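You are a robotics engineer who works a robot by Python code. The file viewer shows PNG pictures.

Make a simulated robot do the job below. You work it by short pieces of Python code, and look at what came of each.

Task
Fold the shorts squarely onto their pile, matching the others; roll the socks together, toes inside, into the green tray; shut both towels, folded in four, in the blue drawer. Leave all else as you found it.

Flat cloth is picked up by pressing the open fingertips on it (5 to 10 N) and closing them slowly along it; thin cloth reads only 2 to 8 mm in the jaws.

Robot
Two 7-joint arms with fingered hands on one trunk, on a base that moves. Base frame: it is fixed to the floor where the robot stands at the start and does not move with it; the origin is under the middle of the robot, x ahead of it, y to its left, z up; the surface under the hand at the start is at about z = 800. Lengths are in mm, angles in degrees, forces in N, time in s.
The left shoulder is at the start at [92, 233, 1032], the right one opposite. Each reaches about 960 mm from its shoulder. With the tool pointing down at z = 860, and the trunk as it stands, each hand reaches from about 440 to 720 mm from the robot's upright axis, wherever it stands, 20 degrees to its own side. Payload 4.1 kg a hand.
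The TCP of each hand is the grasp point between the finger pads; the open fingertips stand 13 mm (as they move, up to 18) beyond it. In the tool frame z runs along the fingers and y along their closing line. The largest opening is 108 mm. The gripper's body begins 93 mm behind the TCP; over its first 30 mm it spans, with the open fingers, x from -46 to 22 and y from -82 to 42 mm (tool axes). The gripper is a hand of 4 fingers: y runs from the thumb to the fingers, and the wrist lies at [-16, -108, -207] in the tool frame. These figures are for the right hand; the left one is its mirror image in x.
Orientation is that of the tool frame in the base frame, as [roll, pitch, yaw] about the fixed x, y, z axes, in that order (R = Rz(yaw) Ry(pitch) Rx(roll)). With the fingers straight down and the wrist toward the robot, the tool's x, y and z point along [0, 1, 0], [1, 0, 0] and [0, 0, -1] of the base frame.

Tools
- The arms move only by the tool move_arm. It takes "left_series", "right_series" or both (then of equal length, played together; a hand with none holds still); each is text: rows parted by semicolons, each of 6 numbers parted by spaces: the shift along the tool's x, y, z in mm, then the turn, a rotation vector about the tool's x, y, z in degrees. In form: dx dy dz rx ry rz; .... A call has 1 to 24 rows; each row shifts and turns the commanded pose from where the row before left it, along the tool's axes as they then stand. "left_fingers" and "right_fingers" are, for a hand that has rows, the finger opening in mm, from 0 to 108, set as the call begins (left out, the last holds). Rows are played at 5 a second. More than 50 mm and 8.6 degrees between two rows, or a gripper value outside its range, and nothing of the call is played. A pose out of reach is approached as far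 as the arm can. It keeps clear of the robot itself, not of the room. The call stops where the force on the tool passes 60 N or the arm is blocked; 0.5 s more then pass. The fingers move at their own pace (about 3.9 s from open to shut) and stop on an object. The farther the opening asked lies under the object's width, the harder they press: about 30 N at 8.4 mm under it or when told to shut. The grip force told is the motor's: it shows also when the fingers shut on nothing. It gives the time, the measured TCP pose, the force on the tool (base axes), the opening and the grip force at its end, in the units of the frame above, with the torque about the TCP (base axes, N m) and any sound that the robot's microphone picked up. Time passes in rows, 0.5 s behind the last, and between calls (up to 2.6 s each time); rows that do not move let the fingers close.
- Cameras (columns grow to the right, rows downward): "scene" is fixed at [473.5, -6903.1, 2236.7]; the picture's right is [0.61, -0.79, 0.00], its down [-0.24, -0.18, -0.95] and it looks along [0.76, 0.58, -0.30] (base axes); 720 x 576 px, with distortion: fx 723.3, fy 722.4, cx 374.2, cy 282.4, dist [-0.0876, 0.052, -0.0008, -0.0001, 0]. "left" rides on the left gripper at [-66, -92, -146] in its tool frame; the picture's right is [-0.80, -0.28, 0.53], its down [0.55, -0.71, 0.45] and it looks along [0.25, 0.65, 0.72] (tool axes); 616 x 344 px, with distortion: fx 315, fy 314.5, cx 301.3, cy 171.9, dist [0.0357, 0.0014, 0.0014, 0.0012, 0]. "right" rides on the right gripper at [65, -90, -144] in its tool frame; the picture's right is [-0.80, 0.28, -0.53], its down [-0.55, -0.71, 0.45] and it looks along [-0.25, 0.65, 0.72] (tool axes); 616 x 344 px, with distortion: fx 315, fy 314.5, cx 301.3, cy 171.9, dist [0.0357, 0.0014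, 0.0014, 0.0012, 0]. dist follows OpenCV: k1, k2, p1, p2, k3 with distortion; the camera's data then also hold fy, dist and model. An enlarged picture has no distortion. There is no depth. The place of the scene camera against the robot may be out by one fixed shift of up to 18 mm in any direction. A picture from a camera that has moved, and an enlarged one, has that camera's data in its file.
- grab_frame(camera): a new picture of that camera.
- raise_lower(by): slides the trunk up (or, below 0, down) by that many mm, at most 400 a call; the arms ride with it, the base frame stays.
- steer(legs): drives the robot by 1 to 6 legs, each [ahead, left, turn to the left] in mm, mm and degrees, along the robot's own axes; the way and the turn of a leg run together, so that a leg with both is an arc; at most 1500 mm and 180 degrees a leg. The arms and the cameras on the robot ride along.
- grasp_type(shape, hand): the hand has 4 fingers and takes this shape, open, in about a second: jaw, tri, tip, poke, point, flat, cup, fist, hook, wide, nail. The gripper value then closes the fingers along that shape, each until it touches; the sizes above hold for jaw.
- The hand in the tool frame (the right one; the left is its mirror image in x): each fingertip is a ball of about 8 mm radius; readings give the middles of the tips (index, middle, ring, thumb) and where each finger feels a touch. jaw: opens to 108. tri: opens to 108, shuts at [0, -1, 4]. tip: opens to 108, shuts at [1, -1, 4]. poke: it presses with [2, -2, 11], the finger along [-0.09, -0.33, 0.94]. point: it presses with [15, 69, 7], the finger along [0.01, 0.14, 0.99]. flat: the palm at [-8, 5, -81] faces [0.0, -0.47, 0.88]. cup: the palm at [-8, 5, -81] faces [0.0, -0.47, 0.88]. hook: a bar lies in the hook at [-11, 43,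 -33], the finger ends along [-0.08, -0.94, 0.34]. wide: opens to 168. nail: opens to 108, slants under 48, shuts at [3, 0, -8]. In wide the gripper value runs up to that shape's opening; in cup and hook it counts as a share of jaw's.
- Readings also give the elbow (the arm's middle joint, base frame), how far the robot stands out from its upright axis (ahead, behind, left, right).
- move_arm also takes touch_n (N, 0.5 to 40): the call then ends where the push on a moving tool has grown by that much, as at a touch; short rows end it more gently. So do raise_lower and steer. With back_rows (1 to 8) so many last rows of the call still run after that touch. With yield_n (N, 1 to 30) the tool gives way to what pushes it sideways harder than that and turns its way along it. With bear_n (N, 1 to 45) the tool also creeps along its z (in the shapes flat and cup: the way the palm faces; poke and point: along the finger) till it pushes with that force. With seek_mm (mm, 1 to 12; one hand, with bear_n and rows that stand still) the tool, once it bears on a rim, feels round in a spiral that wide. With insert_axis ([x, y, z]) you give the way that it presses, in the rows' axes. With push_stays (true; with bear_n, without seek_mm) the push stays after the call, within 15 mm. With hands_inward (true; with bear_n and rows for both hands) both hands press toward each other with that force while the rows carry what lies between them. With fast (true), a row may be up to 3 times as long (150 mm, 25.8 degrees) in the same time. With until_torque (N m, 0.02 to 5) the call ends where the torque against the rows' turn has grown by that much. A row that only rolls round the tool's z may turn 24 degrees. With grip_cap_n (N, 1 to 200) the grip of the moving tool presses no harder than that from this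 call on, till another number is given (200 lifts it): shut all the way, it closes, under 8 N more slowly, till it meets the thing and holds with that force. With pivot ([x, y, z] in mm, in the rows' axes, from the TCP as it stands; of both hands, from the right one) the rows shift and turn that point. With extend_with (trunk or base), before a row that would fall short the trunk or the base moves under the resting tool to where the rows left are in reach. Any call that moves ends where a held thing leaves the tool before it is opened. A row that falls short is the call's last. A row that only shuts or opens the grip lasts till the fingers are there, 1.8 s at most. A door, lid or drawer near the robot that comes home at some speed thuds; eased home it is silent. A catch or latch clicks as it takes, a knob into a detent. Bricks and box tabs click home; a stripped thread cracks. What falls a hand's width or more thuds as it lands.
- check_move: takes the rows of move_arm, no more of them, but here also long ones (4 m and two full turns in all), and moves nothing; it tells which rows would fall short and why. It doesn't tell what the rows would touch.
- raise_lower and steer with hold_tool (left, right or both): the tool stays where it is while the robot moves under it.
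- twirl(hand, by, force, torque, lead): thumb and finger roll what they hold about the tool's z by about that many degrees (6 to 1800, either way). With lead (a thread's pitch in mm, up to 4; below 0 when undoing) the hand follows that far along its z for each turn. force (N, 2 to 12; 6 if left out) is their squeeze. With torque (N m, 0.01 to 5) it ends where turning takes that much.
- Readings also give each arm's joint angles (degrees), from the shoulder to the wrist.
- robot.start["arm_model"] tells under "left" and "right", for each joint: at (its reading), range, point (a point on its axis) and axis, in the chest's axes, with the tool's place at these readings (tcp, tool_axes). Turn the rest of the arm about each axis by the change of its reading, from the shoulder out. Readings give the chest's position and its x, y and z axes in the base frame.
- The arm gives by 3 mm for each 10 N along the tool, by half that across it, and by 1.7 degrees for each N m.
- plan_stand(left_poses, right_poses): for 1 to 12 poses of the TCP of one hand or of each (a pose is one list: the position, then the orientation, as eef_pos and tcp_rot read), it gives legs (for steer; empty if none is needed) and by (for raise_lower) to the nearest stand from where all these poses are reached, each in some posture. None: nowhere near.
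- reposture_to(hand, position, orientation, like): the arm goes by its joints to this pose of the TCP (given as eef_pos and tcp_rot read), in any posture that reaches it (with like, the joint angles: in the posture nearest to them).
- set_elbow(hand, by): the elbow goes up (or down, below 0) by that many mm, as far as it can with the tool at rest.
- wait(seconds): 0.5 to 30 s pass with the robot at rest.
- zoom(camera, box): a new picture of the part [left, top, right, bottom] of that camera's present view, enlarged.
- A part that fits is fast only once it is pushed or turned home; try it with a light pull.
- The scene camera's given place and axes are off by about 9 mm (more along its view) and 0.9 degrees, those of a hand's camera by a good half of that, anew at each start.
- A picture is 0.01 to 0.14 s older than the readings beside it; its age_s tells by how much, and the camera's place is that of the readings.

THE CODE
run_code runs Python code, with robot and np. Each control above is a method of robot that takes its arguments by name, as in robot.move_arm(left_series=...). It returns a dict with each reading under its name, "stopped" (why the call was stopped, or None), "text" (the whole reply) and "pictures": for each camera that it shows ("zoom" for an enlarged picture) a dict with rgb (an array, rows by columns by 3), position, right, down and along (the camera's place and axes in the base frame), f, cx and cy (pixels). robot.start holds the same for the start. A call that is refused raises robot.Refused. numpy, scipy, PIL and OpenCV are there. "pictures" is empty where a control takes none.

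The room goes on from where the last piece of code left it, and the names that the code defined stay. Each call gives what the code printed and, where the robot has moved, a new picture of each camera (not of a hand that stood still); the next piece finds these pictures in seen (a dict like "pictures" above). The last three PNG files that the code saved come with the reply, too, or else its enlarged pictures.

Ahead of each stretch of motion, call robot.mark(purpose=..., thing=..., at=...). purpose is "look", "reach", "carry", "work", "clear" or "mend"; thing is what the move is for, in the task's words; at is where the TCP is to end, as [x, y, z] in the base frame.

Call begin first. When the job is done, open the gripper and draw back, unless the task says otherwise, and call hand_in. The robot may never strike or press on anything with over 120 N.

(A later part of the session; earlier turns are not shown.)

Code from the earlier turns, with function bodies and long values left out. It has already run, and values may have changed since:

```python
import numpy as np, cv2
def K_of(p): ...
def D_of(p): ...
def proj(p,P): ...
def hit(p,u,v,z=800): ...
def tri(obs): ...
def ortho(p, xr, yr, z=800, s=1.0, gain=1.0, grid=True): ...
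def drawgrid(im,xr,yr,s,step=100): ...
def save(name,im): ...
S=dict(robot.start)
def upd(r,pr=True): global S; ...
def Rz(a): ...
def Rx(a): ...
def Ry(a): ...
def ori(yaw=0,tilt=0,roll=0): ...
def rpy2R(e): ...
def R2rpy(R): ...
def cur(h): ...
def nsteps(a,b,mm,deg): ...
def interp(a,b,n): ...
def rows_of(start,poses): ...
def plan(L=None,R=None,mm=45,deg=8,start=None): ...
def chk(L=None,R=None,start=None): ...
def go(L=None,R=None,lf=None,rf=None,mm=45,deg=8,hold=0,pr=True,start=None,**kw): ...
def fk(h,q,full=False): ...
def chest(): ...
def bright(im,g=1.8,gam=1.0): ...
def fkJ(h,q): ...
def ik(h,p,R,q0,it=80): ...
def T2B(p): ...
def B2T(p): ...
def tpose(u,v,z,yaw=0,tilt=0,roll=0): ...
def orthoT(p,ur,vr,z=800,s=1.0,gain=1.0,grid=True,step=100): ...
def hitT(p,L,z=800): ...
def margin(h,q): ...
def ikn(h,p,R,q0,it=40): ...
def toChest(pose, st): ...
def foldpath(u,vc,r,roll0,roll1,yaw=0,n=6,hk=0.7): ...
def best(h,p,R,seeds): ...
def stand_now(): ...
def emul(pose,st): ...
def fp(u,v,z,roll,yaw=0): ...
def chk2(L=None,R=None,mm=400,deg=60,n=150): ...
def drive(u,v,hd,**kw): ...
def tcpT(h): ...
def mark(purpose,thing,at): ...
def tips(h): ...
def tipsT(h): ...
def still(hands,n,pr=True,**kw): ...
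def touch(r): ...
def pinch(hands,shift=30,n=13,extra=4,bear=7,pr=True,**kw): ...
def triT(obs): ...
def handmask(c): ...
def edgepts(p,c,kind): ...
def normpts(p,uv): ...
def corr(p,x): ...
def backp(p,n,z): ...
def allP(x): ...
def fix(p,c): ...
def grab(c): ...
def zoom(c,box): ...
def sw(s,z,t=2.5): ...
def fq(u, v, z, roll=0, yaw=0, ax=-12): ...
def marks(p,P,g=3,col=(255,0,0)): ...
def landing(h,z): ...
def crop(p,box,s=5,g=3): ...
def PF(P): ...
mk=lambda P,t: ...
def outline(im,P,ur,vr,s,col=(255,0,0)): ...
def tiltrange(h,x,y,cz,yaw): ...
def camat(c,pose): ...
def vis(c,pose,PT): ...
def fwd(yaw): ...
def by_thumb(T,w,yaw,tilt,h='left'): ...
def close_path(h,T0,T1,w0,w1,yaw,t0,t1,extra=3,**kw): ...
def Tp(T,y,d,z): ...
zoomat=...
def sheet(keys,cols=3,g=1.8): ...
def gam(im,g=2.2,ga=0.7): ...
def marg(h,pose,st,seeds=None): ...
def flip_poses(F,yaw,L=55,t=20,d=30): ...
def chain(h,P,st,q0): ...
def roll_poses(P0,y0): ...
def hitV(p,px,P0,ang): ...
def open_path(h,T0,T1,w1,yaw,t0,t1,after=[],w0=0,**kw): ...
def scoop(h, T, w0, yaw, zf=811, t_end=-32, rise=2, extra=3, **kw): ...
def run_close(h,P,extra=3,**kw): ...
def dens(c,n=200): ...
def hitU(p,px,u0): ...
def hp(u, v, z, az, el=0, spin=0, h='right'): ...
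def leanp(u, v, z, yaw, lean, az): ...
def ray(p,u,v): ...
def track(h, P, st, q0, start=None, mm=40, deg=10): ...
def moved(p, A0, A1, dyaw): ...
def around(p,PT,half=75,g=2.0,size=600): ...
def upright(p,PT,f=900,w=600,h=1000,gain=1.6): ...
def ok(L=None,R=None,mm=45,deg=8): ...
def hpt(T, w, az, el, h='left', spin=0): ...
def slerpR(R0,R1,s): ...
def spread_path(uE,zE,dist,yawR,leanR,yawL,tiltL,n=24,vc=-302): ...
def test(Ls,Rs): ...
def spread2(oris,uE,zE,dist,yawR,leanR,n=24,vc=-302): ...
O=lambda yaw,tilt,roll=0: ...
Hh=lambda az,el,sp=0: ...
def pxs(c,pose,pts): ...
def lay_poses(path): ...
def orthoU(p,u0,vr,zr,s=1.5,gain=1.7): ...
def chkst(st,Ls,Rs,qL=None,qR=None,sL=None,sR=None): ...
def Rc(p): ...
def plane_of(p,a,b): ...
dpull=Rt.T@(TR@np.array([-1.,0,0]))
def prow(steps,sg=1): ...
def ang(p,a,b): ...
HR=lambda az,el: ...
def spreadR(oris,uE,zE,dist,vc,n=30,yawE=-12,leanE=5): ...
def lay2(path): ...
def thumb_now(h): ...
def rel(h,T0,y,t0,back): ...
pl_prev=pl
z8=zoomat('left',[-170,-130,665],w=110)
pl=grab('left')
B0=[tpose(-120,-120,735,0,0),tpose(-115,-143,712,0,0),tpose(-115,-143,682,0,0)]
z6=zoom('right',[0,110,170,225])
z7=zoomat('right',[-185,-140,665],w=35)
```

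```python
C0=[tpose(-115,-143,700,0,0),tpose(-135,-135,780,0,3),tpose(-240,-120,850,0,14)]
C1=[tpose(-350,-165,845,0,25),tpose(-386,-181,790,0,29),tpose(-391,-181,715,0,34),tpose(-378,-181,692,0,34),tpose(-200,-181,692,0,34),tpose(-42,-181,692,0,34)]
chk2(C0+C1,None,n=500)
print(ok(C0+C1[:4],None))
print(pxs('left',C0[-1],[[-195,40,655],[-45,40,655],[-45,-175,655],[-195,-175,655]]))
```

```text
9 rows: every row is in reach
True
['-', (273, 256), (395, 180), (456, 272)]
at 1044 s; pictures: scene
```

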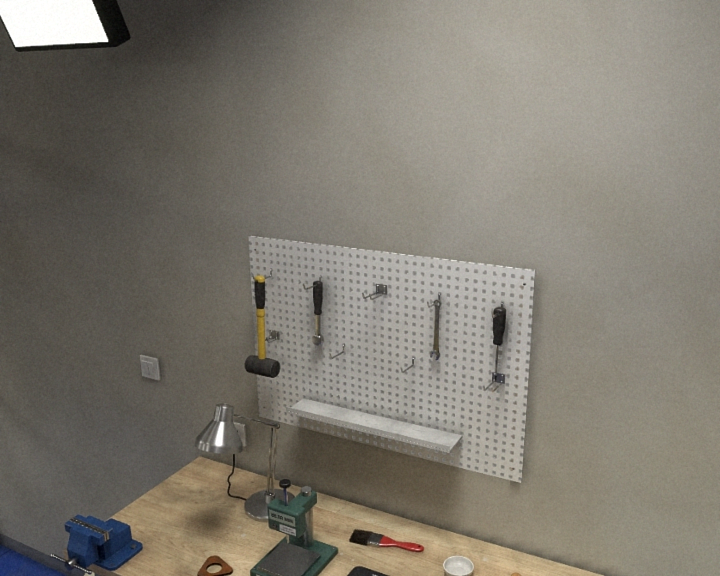

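```python
C0=[tpose(-115,-143,700,0,0),tpose(-140,-130,785,2,2),tpose(-280,-95,860,8,8)]
print(ok(C0+C1[:4],None))
mark('clear','yellow towel',C0[-1][0])
go(C0[:1],None,mm=16,pr=False) if False else None
go(C0,None,mm=30)
pl=grab('left'); pr_=grab('right')
z6=zoom('right',[0,110,220,310]); save('c.png',np.clip(z6['rgb'].astype(float)*1.5,0,255).astype(np.uint8))
z7=zoomat('right',[-185,-140,665],w=35); save('b.png',np.clip(z7['rgb'].astype(float)*1.5,0,255).astype(np.uint8))
save('a.png',orthoT(pl,(-400,40),(-440,90),z=658,s=1.6,gain=2.0))
```

```text
True
t 1046.8 stopped None
  left [-70.5, -147.1, 858.8] [172.0, 0.2, 108.9] F [0.6, -0.4, -1.0] w 89.3 gf 0.1 J [108.1, 41.0, -108.5, 124.2, -129.4, 75.2, -54.3]
  right [-31.0, -627.0, 985.7] [171.2, -24.4, 104.7] F [0.4, 1.0, 2.7] w 37.0 gf 0.0 J [-11.4, 76.2, 27.5, 115.2, -87.5, 60.0, -157.7]
at 1047 s; pictures: scene, left, c.png, b.png, a.png
```

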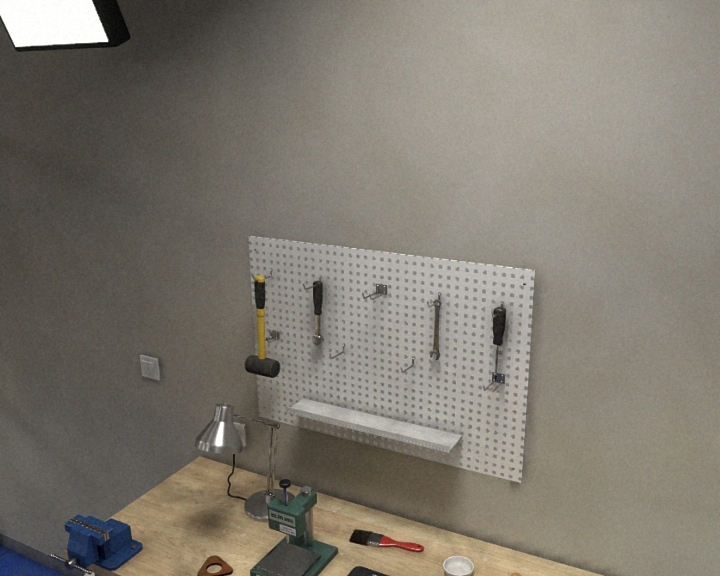

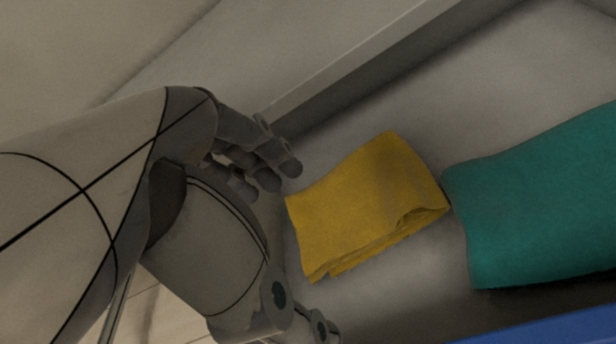

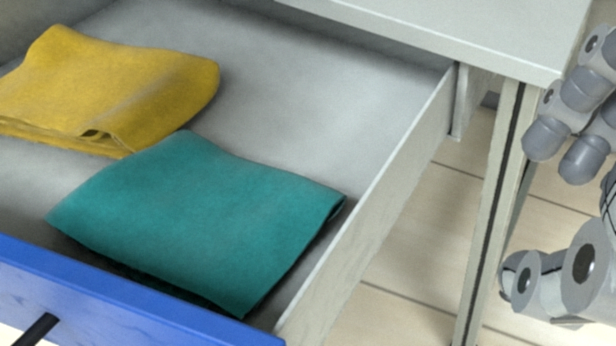

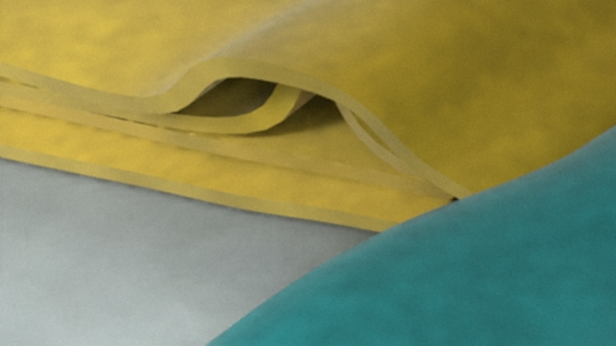

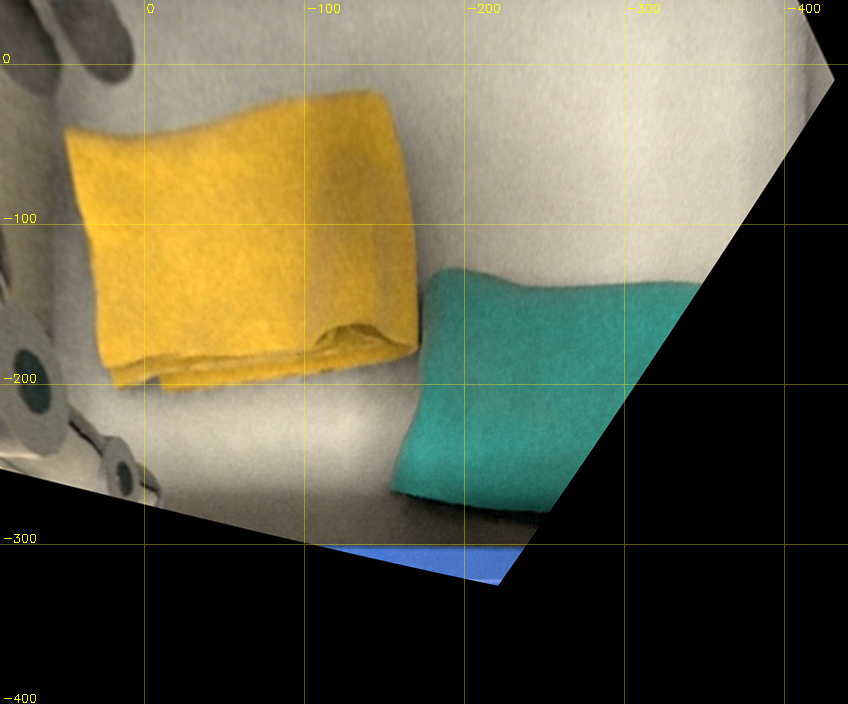

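```python
D0=[tpose(-355,-160,850,2,22),tpose(-388,-181,790,0,30),tpose(-391,-181,745,0,33)]
print(ok(D0+C1[2:4],None))
mark('reach','blue drawer',T2B([-378,-181,692]))
go(D0,None,lf=30,mm=25,deg=6)
pl=grab('left'); pr_=grab('right')
im=np.clip(pl['rgb'].astype(float)*1.8,0,255).astype(np.uint8).copy()
for v_ in range(-259,-100,17):
    uv=proj(pl,T2B([-381.5,v_,696.5]))[0]; cv2.circle(im,(int(uv[0]),int(uv[1])),2,(255,0,0),-1)
save('a.png',cv2.resize(im,None,fx=1.6,fy=1.6))
im=np.clip(pr_['rgb'].astype(float)*1.3,0,255).astype(np.uint8).copy()
for P_ in [(-341,-259,696.5),(-381.5,-259,696.5),(-341,-300,767),(-341,-380,767)]:
    uv=proj(pr_,T2B(P_))[0]; cv2.circle(im,(int(uv[0]),int(uv[1])),2,(255,0,0),-1)
save('b.png',cv2.resize(im[172:,:308],None,fx=3,fy=3))
print(tcpT('left'),tipsT('left'))
```

```text
True
t 1049.2 stopped None
  left [-163.5, -251.6, 744.5] [147.1, 0.0, 101.2] F [0.3, 0.6, -0.7] w 31.4 gf 0.1 J [97.8, -6.0, -123.0, 122.4, -144.9, 115.7, -16.2]
  right [-31.1, -626.9, 985.6] [171.2, -24.4, 104.7] F [0.6, -0.6, 1.4] w 37.0 gf 0.1 J [-11.3, 76.4, 27.5, 115.3, -87.5, 60.1, -157.4]
[-391.1 -180.3  744.5] [[-369.8 -188.9  753.4]
 [-369.1 -170.2  754.1]
 [-371.7 -152.5  757.3]
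 [-409.6 -178.8  729.5]]
at 1049 s; pictures: scene, left, a.png, b.png
```

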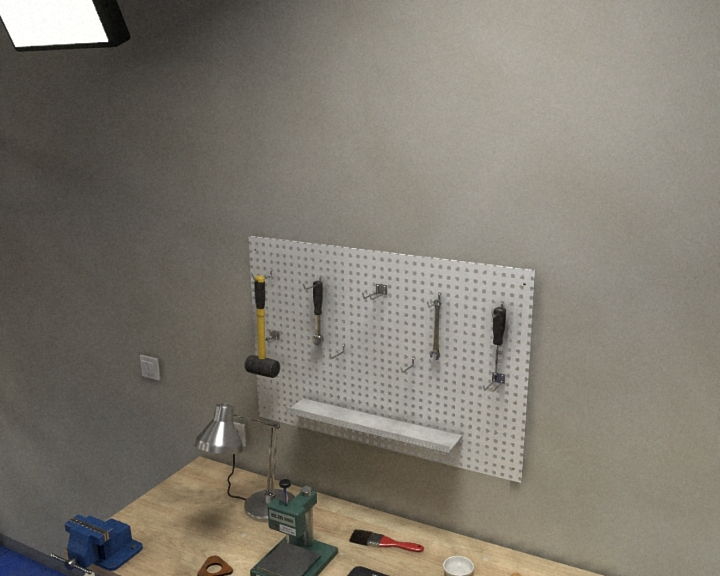

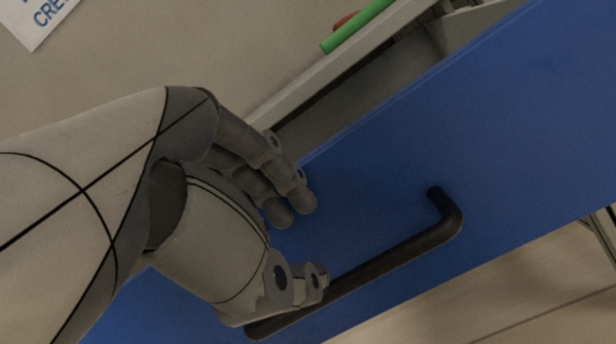

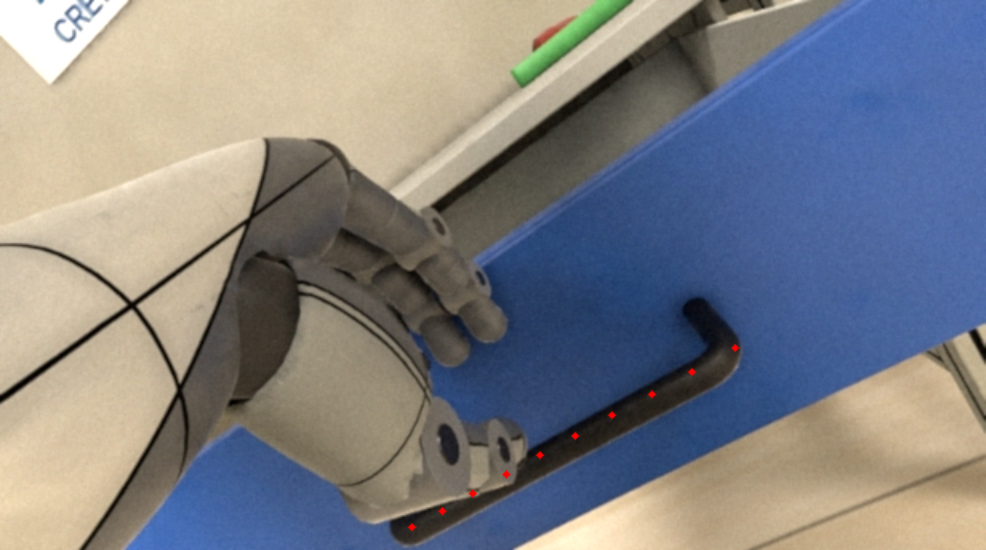

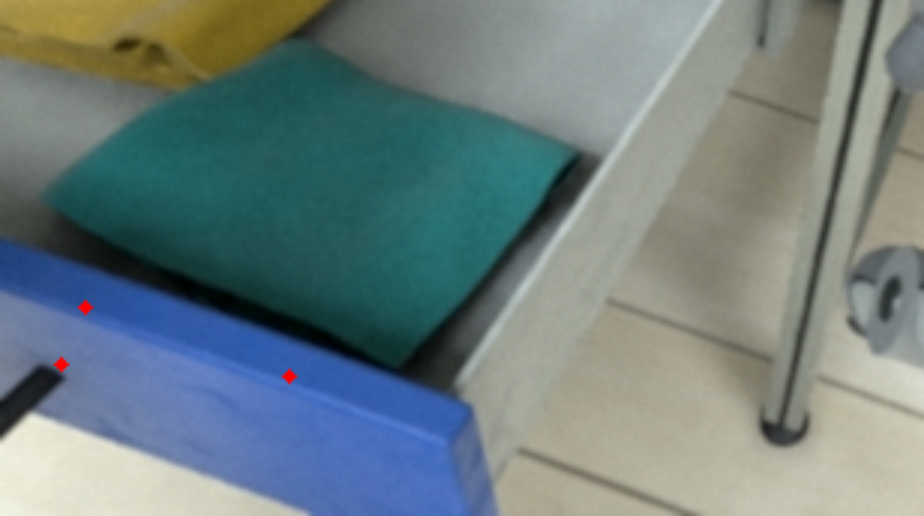

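```python
print(dpull, B2T(cur('left')[0]+tpose(0,0,0,0,34)[1]@dpull*100)-tcpT('left'))
mark('reach','blue drawer',T2B([-379,-181,691]))
go([tpose(-392,-181,714,0,34),tpose(-379,-181,691,0,34)],None,mm=10,pr=True)
r=upd(robot.move_arm(left_series='0 0 0 0 0 0; 0 0 0 0 0 0; 0 0 0 0 0 0',left_fingers=0,grip_cap_n=15))
print(tcpT('left'),tipsT('left'))
print(r['text'][:700])
```

```text
[-9.12249598e-20 -8.29037573e-01 -5.59192903e-01] [-9.99862439e+01  1.03445287e-02  1.13686838e-13]
t 1051.0 stopped None
  left [-151.7, -250.6, 691.3] [146.0, -0.2, 101.2] F [-0.3, 0.6, -1.1] w 31.4 gf 0.1 J [89.5, -6.3, -127.3, 114.7, -152.5, 115.1, -20.1]
  right [-31.0, -627.0, 985.6] [171.2, -24.4, 104.7] F [1.0, 0.3, 0.8] w 37.0 gf 0.0 J [-11.4, 76.3, 27.4, 115.3, -87.6, 60.0, -157.5]
t 1053.3 stopped None
  left [-150.7, -250.2, 690.1] [146.1, -0.1, 101.2] F [3.1, 1.2, -0.7] w 0.3 gf 15.0 J [89.4, -6.3, -127.5, 114.5, -152.6, 114.9, -20.0]
  right [-30.7, -627.0, 985.5] [171.2, -24.4, 104.7] F [1.1, 0.5, 1.0] w 37.0 gf 0.0 J [-11.4, 76.3, 27.5, 115.3, -87.5, 60.0, -157.5]
[-378.3 -181.4  690.1] [[-370.9 -190.4  689.9]
 [-372.9 -171.2  689.6]
 [-370.2 -153.4  695.3]
 [-383.  -181.9  684.3]]
time: 1053.3
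left_eef_pos: [-150.7, -250.2, 690.1]
left_tcp_rot: [146.1, -0.1, 101.2]
left_contact_force: [3.1, 1.2, -0.7]
left_mean force: [1.03, 0.77, -0.96]
left_ft_torque: [0.13, 0.13, 0.06]
left_grip_width: 0.3
left_finger_force: 15.0
left_shape: jaw
left_fingertips: [[-9.1, 6.0, 4.2], [10.1, 4.2, 3.5], [27.9, 9.6, 0.3], [-0.5, -7.2, 2.2]]
left_touch: [[-10.2, 6.2, -5.3], [10.2, 3.7, -3.1], [27.0, 4.5, -3.5], [-1.1, -5.0, -4.5]]
left_joint angles: [89.4, -6.3, -127.5, 114.5, -152.6, 114.9, -20.0]
left_elbow: [-166.0, -174.0, 1059.0]
right_eef_pos: [-30.7, -627.0, 985.5]
right_tcp_rot: [171.2, -24.4, 104.7]
right_contact_force: [1.1, 0.5, 1.0]
right_mean force: [1.07, 0.43, 0.93]
right_f
at 1053 s; pictures: scene, left
```

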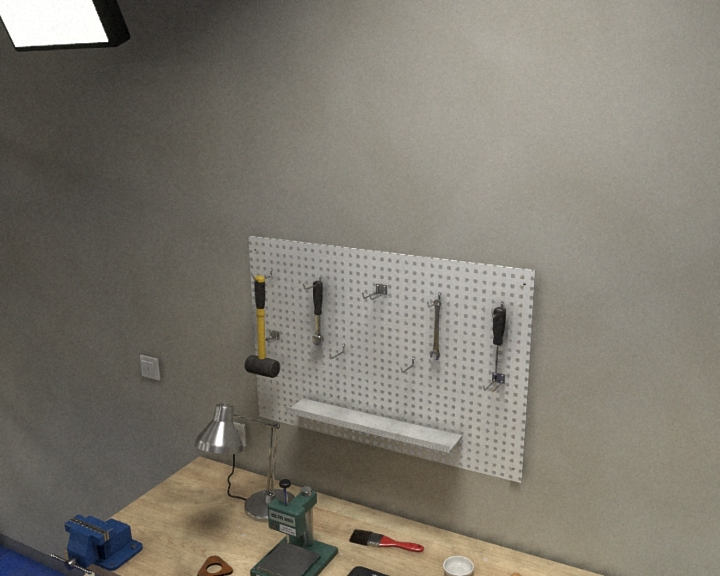

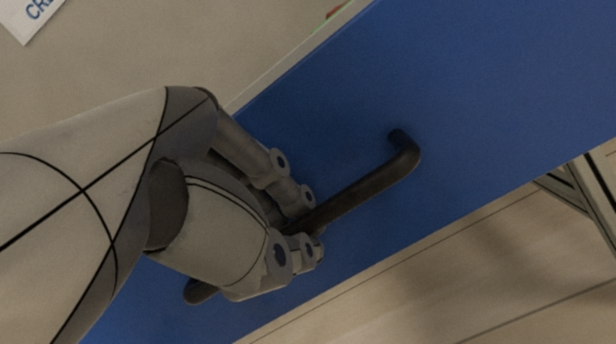

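```python
steps=[4,8,12]+[15]*17+[12,9,6]
print(sum(steps),len(steps))
c=robot.check_move(left_series=prow(steps+[35],-1)); print(c['text'][:300])
if 'every row is in reach' in c['text']:
    mark('work','blue drawer',T2B([-45,-181,691]))
    r=upd(robot.move_arm(left_series=prow(steps,-1),yield_n=10))
    print(tcpT('left'), [l for l in r['text'].split('\n') if 'sound' in l or 'heard' in l])
```

```text
306 23
every row is in reach
left fingertips at the last pose, as now bent (base frame): [[192.0, -193.0, 690.0], [186.0, -175.0, 689.0], [186.0, -157.0, 696.0], [178.0, -188.0, 684.0]]
t 1058.4 stopped None
  left [147.0, -193.6, 687.8] [146.2, -0.1, 101.2] F [-1.8, -3.6, -1.1] w 0.0 gf 15.0 J [93.3, 6.0, -131.3, 75.5, -158.7, 66.4, -36.2]
  right [-30.9, -627.1, 985.4] [171.2, -24.4, 104.7] F [1.0, 0.5, 0.9] w 37.0 gf 0.0 J [-11.5, 76.2, 27.7, 115.4, -87.5, 60.1, -157.5]
[ -75.2 -182.6  687.8] []
at 1058 s; pictures: scene, left
```

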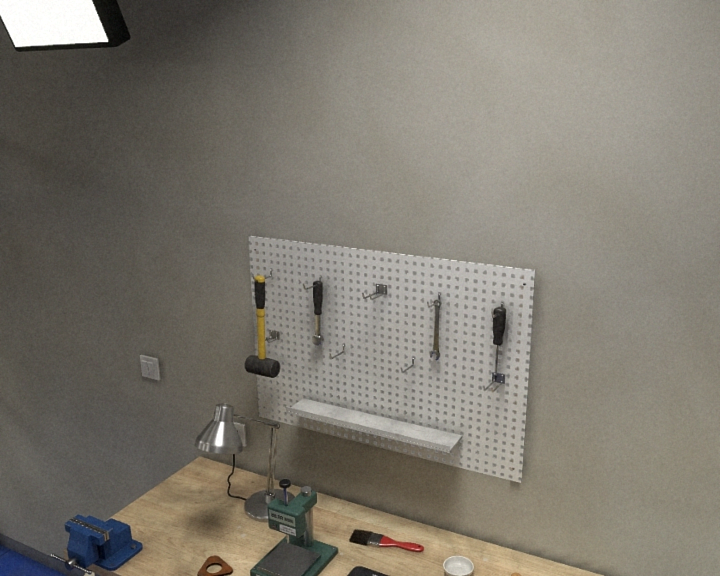

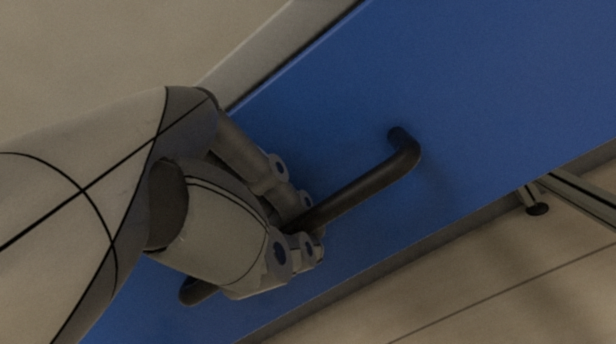

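```python
r=upd(robot.move_arm(left_series=prow([4]*5+[2.5]*4+[2]*5,-1),touch_n=10))
print(tcpT('left')); print(r['text'][:420]); print([l for l in r['text'].split('\n') if 'sound' in l or 'heard' in l])
z6=zoomat('right',[-20,-380,740],w=100); save('c.png',np.clip(z6['rgb'].astype(float)*1.3,0,255).astype(np.uint8))
```

```text
t 1061.7 stopped None
  left [184.8, -185.9, 687.5] [146.1, -0.1, 101.3] F [-6.8, -3.2, -1.6] w 0.0 gf 15.4 J [90.2, 7.6, -127.6, 67.4, -160.6, 60.5, -42.2]
  right [-31.0, -627.0, 985.4] [171.2, -24.4, 104.7] F [0.7, 0.2, 1.2] w 37.0 gf 0.1 J [-11.5, 76.3, 27.7, 115.4, -87.4, 60.1, -157.5]
[ -36.6 -182.3  687.5]
time: 1061.7
left_eef_pos: [184.8, -185.9, 687.5]
left_tcp_rot: [146.1, -0.1, 101.3]
left_contact_force: [-6.8, -3.2, -1.6]
left_ft_torque: [0.02, -0.18, 0.1]
left_grip_width: 0.0
left_finger_force: 15.4
left_shape: jaw
left_fingertips: [[-8.2, 1.9, 4.9], [11.4, 0.4, 2.2], [26.9, 5.8, -0.4], [-0.2, -9.2, 3.0]]
left_touch: [[-9.0, 3.0, -13.5], -, -, [-2.2, -7.4, -6.7]]
left_joint angles: [90.2, 7.6, -127.6, 67.4, -160
['heard: thud']
at 1062 s; pictures: scene, left, c.png
```

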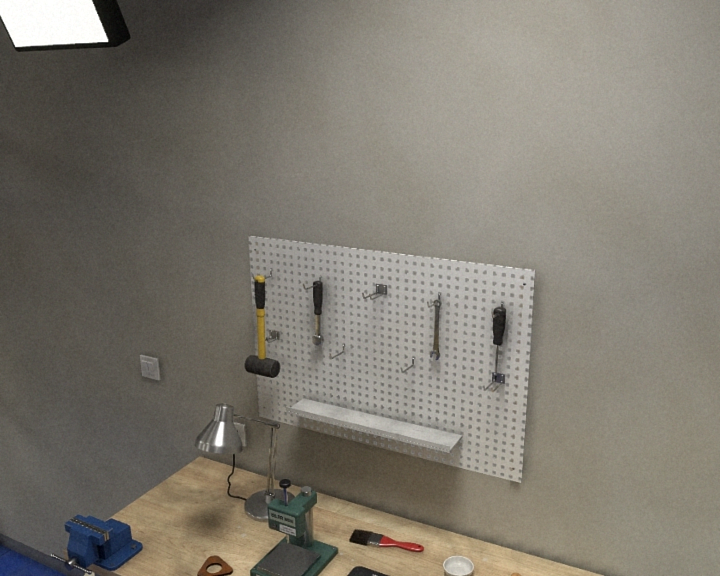

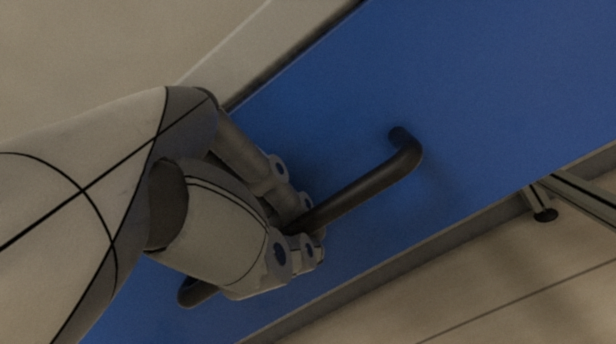

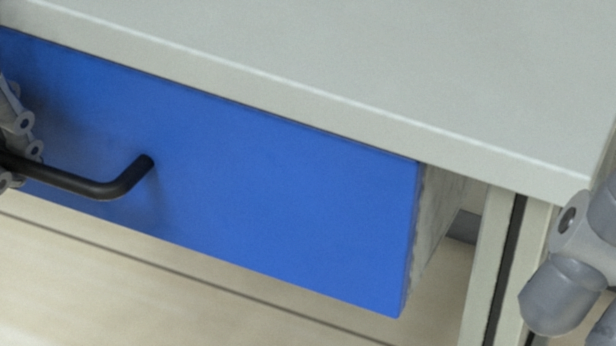

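```python
mark('clear','blue drawer',T2B([-230,-130,900]))
rows='0 0 0 0 0 0; '+prow([2,2,2],1)+'; 0 0 0 0 0 0; 0 0 0 0 0 0'
r=upd(robot.move_arm(left_series=rows,left_fingers=30,grip_cap_n=200))
print(tcpT('left'),tipsT('left'),[l for l in r['text'].split('\n') if 'touch' in l or 'heard' in l])
p=tcpT('left')
E0=[tpose(p[0]-17,p[1],p[2]+25,0,34),tpose(-95,-178,765,0,32)]
print(ok(E0,None))
go(E0,None,mm=15)
pl=grab('left')
im=np.clip(pl['rgb'].astype(float)*1.8,0,255).astype(np.uint8).copy()
for v_ in range(-259,-100,17):
    uv=proj(pl,T2B([-48.3,v_,696.5]))[0]; cv2.circle(im,(int(uv[0]),int(uv[1])),2,(255,0,0),-1)
save('a.png',cv2.resize(im,None,fx=1.6,fy=1.6))
z6b=zoomat('right',[-20,-380,740],w=100); save('c.png',np.clip(z6b['rgb'].astype(float)*1.3,0,255).astype(np.uint8))
```

```text
t 1065.6 stopped None
  left [178.8, -187.3, 687.9] [146.0, -0.1, 101.3] F [-6.8, -2.2, -4.0] w 28.8 gf 0.0 J [90.4, 7.7, -127.6, 68.8, -160.7, 61.6, -41.7]
  right [-31.3, -627.1, 985.6] [171.2, -24.4, 104.7] F [0.8, 0.1, 1.2] w 37.0 gf 0.1 J [-11.4, 76.3, 27.6, 115.3, -87.4, 60.1, -157.5]
[ -42.8 -182.5  687.9] [[ -21.2 -190.6  697. ]
 [ -22.2 -172.7  696.4]
 [ -24.2 -155.   700.9]
 [ -60.2 -181.1  672.3]] ['left_touch: [-, [9.0, 45.2, -2.1], -, -]']
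True
t 1067.7 stopped None
  left [129.7, -190.8, 767.0] [148.1, -0.2, 100.7] F [0.9, -0.3, -1.0] w 29.7 gf 0.0 J [102.2, 14.5, -125.8, 89.5, -155.4, 68.0, -40.6]
  right [-30.9, -627.0, 985.4] [171.2, -24.4, 104.7] F [0.9, -0.5, 1.1] w 37.0 gf 0.1 J [-11.5, 76.3, 27.7, 115.3, -87.4, 60.1, -157.5]
at 1068 s; pictures: scene, left, a.png, c.png
```

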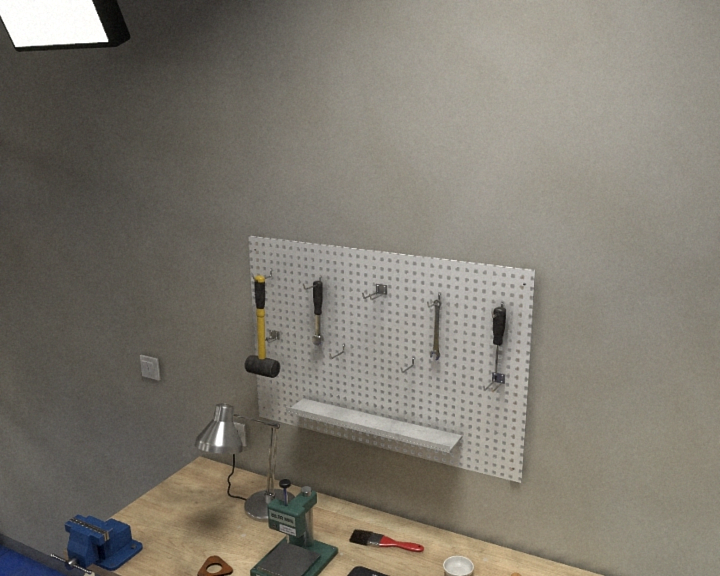

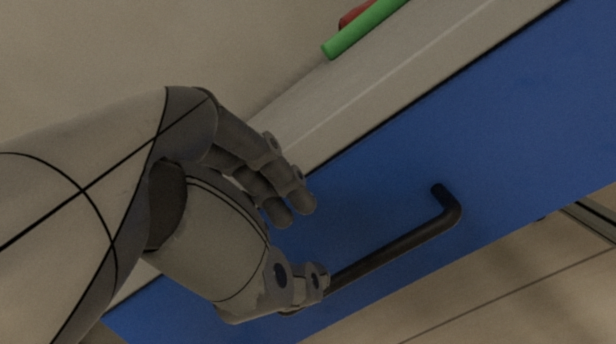

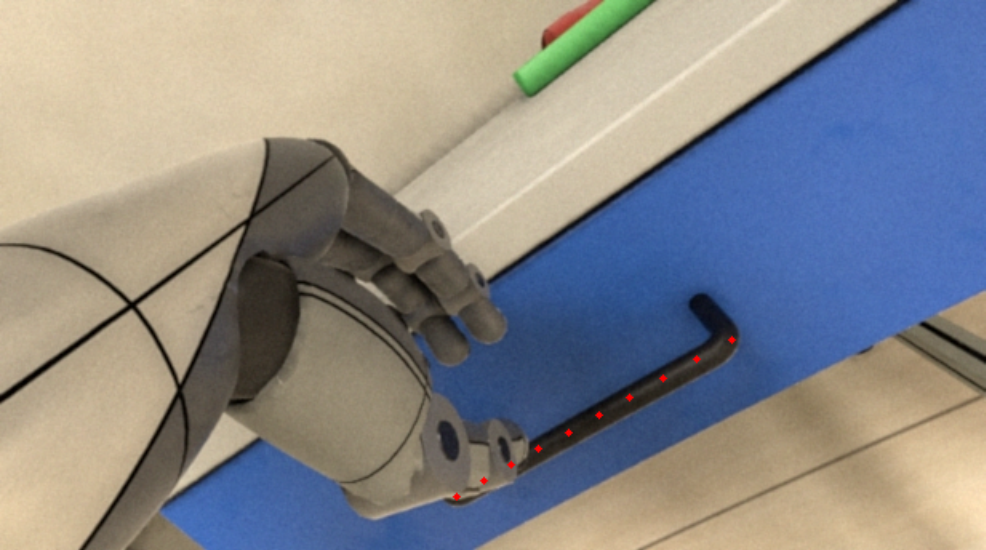

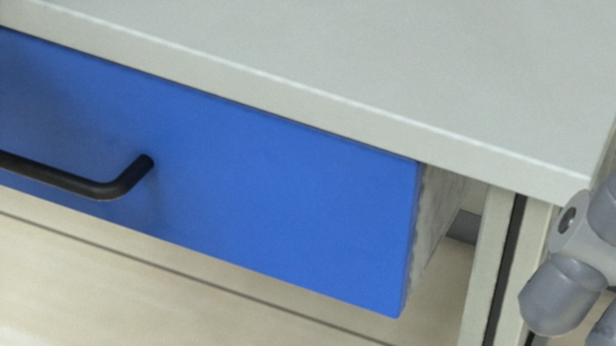

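```python
E1=[tpose(-160,-150,840,8,28),tpose(-270,-70,930,32,18)]
Rr=[cur('right')]*2
print(ok(E1,None))
mark('clear','blue drawer',E1[-1][0])
go(E1,Rr,lf=80,rf=80,mm=30,deg=6)
pl=grab('left'); pr_=grab('right')
z1=zoomat('right',[590,-380,815],w=60); save('b.png',np.clip(z1['rgb'].astype(float)*1.2,0,255).astype(np.uint8))
save('a.png',np.clip(pl['rgb'].astype(float)*1.7,0,255).astype(np.uint8))
```

```text
True
t 1070.9 stopped None
  left [-65.8, -119.9, 930.2] [162.2, 0.2, 133.0] F [2.3, 0.4, -0.7] w 78.4 gf 0.1 J [122.2, 33.6, -114.7, 119.9, -111.7, 86.1, -36.9]
  right [-31.0, -626.2, 986.5] [171.2, -24.4, 104.7] F [1.5, 0.2, 0.2] w 80.1 gf 0.1 J [-11.3, 76.4, 27.6, 115.3, -87.4, 60.1, -157.4]
at 1071 s; pictures: scene, right, left, b.png, a.png
```

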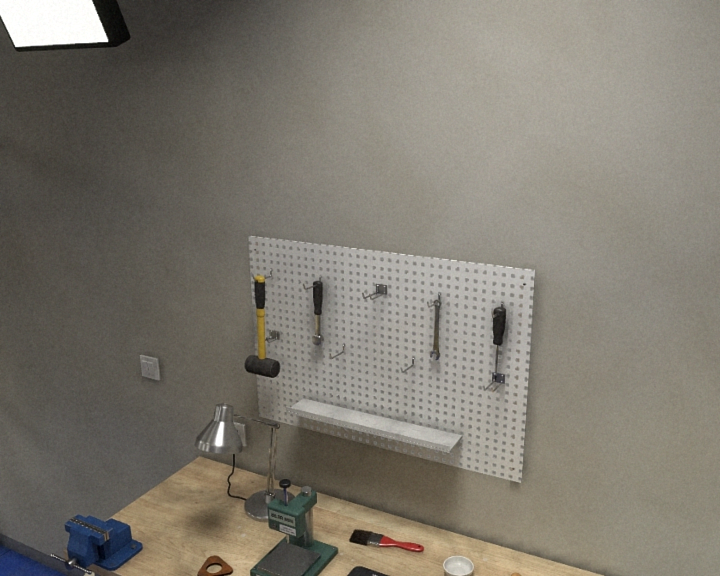

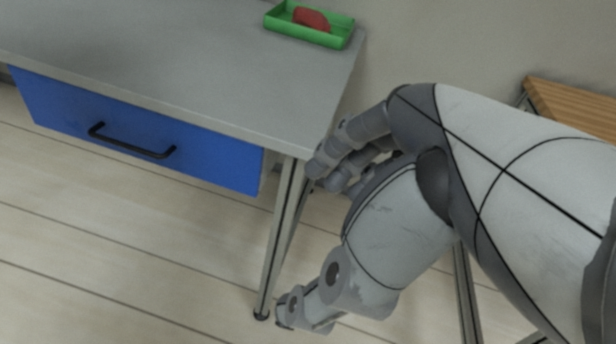

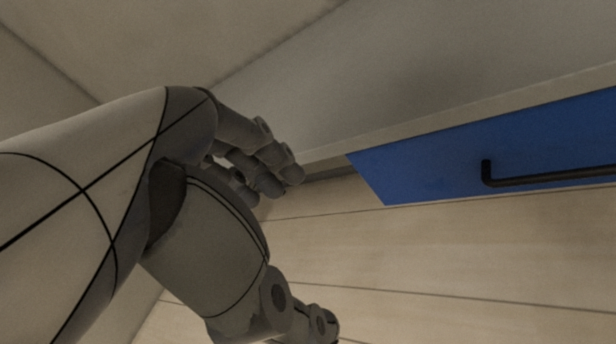

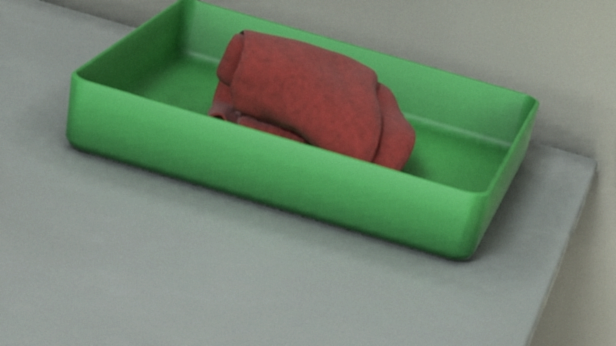

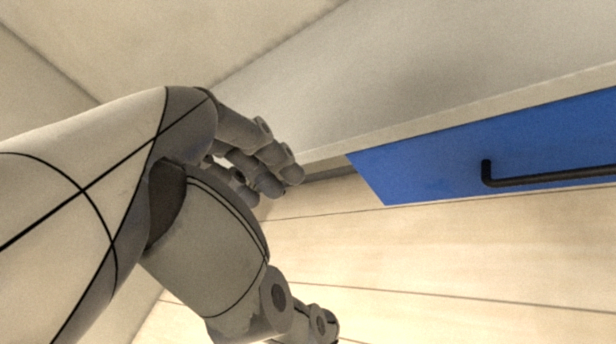

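```python
im=np.clip(pl_prev['rgb'][0:90,50:190].astype(float)*2.0,0,255).astype(np.uint8)
save('a.png',cv2.resize(im,None,fx=6,fy=6,interpolation=cv2.INTER_CUBIC))
print(tcpT('left'),tcpT('right'),S['left_grip_width'],S['right_grip_width'])
```

```text
[-270.1  -69.7  930.2] [-332.5 -573.3  986.5] 78.4 80.1
at 1071 s; pictures: a.png
```

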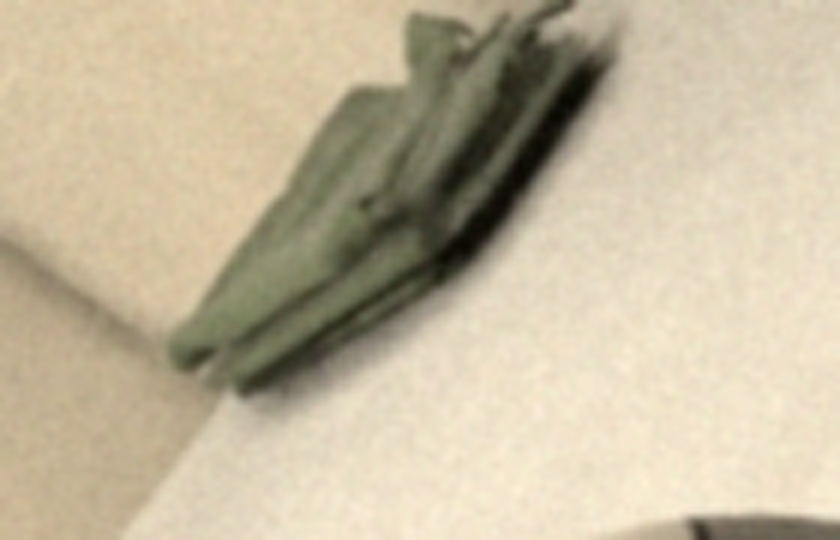

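Request:
hand_in()

```text
Handed in.
```

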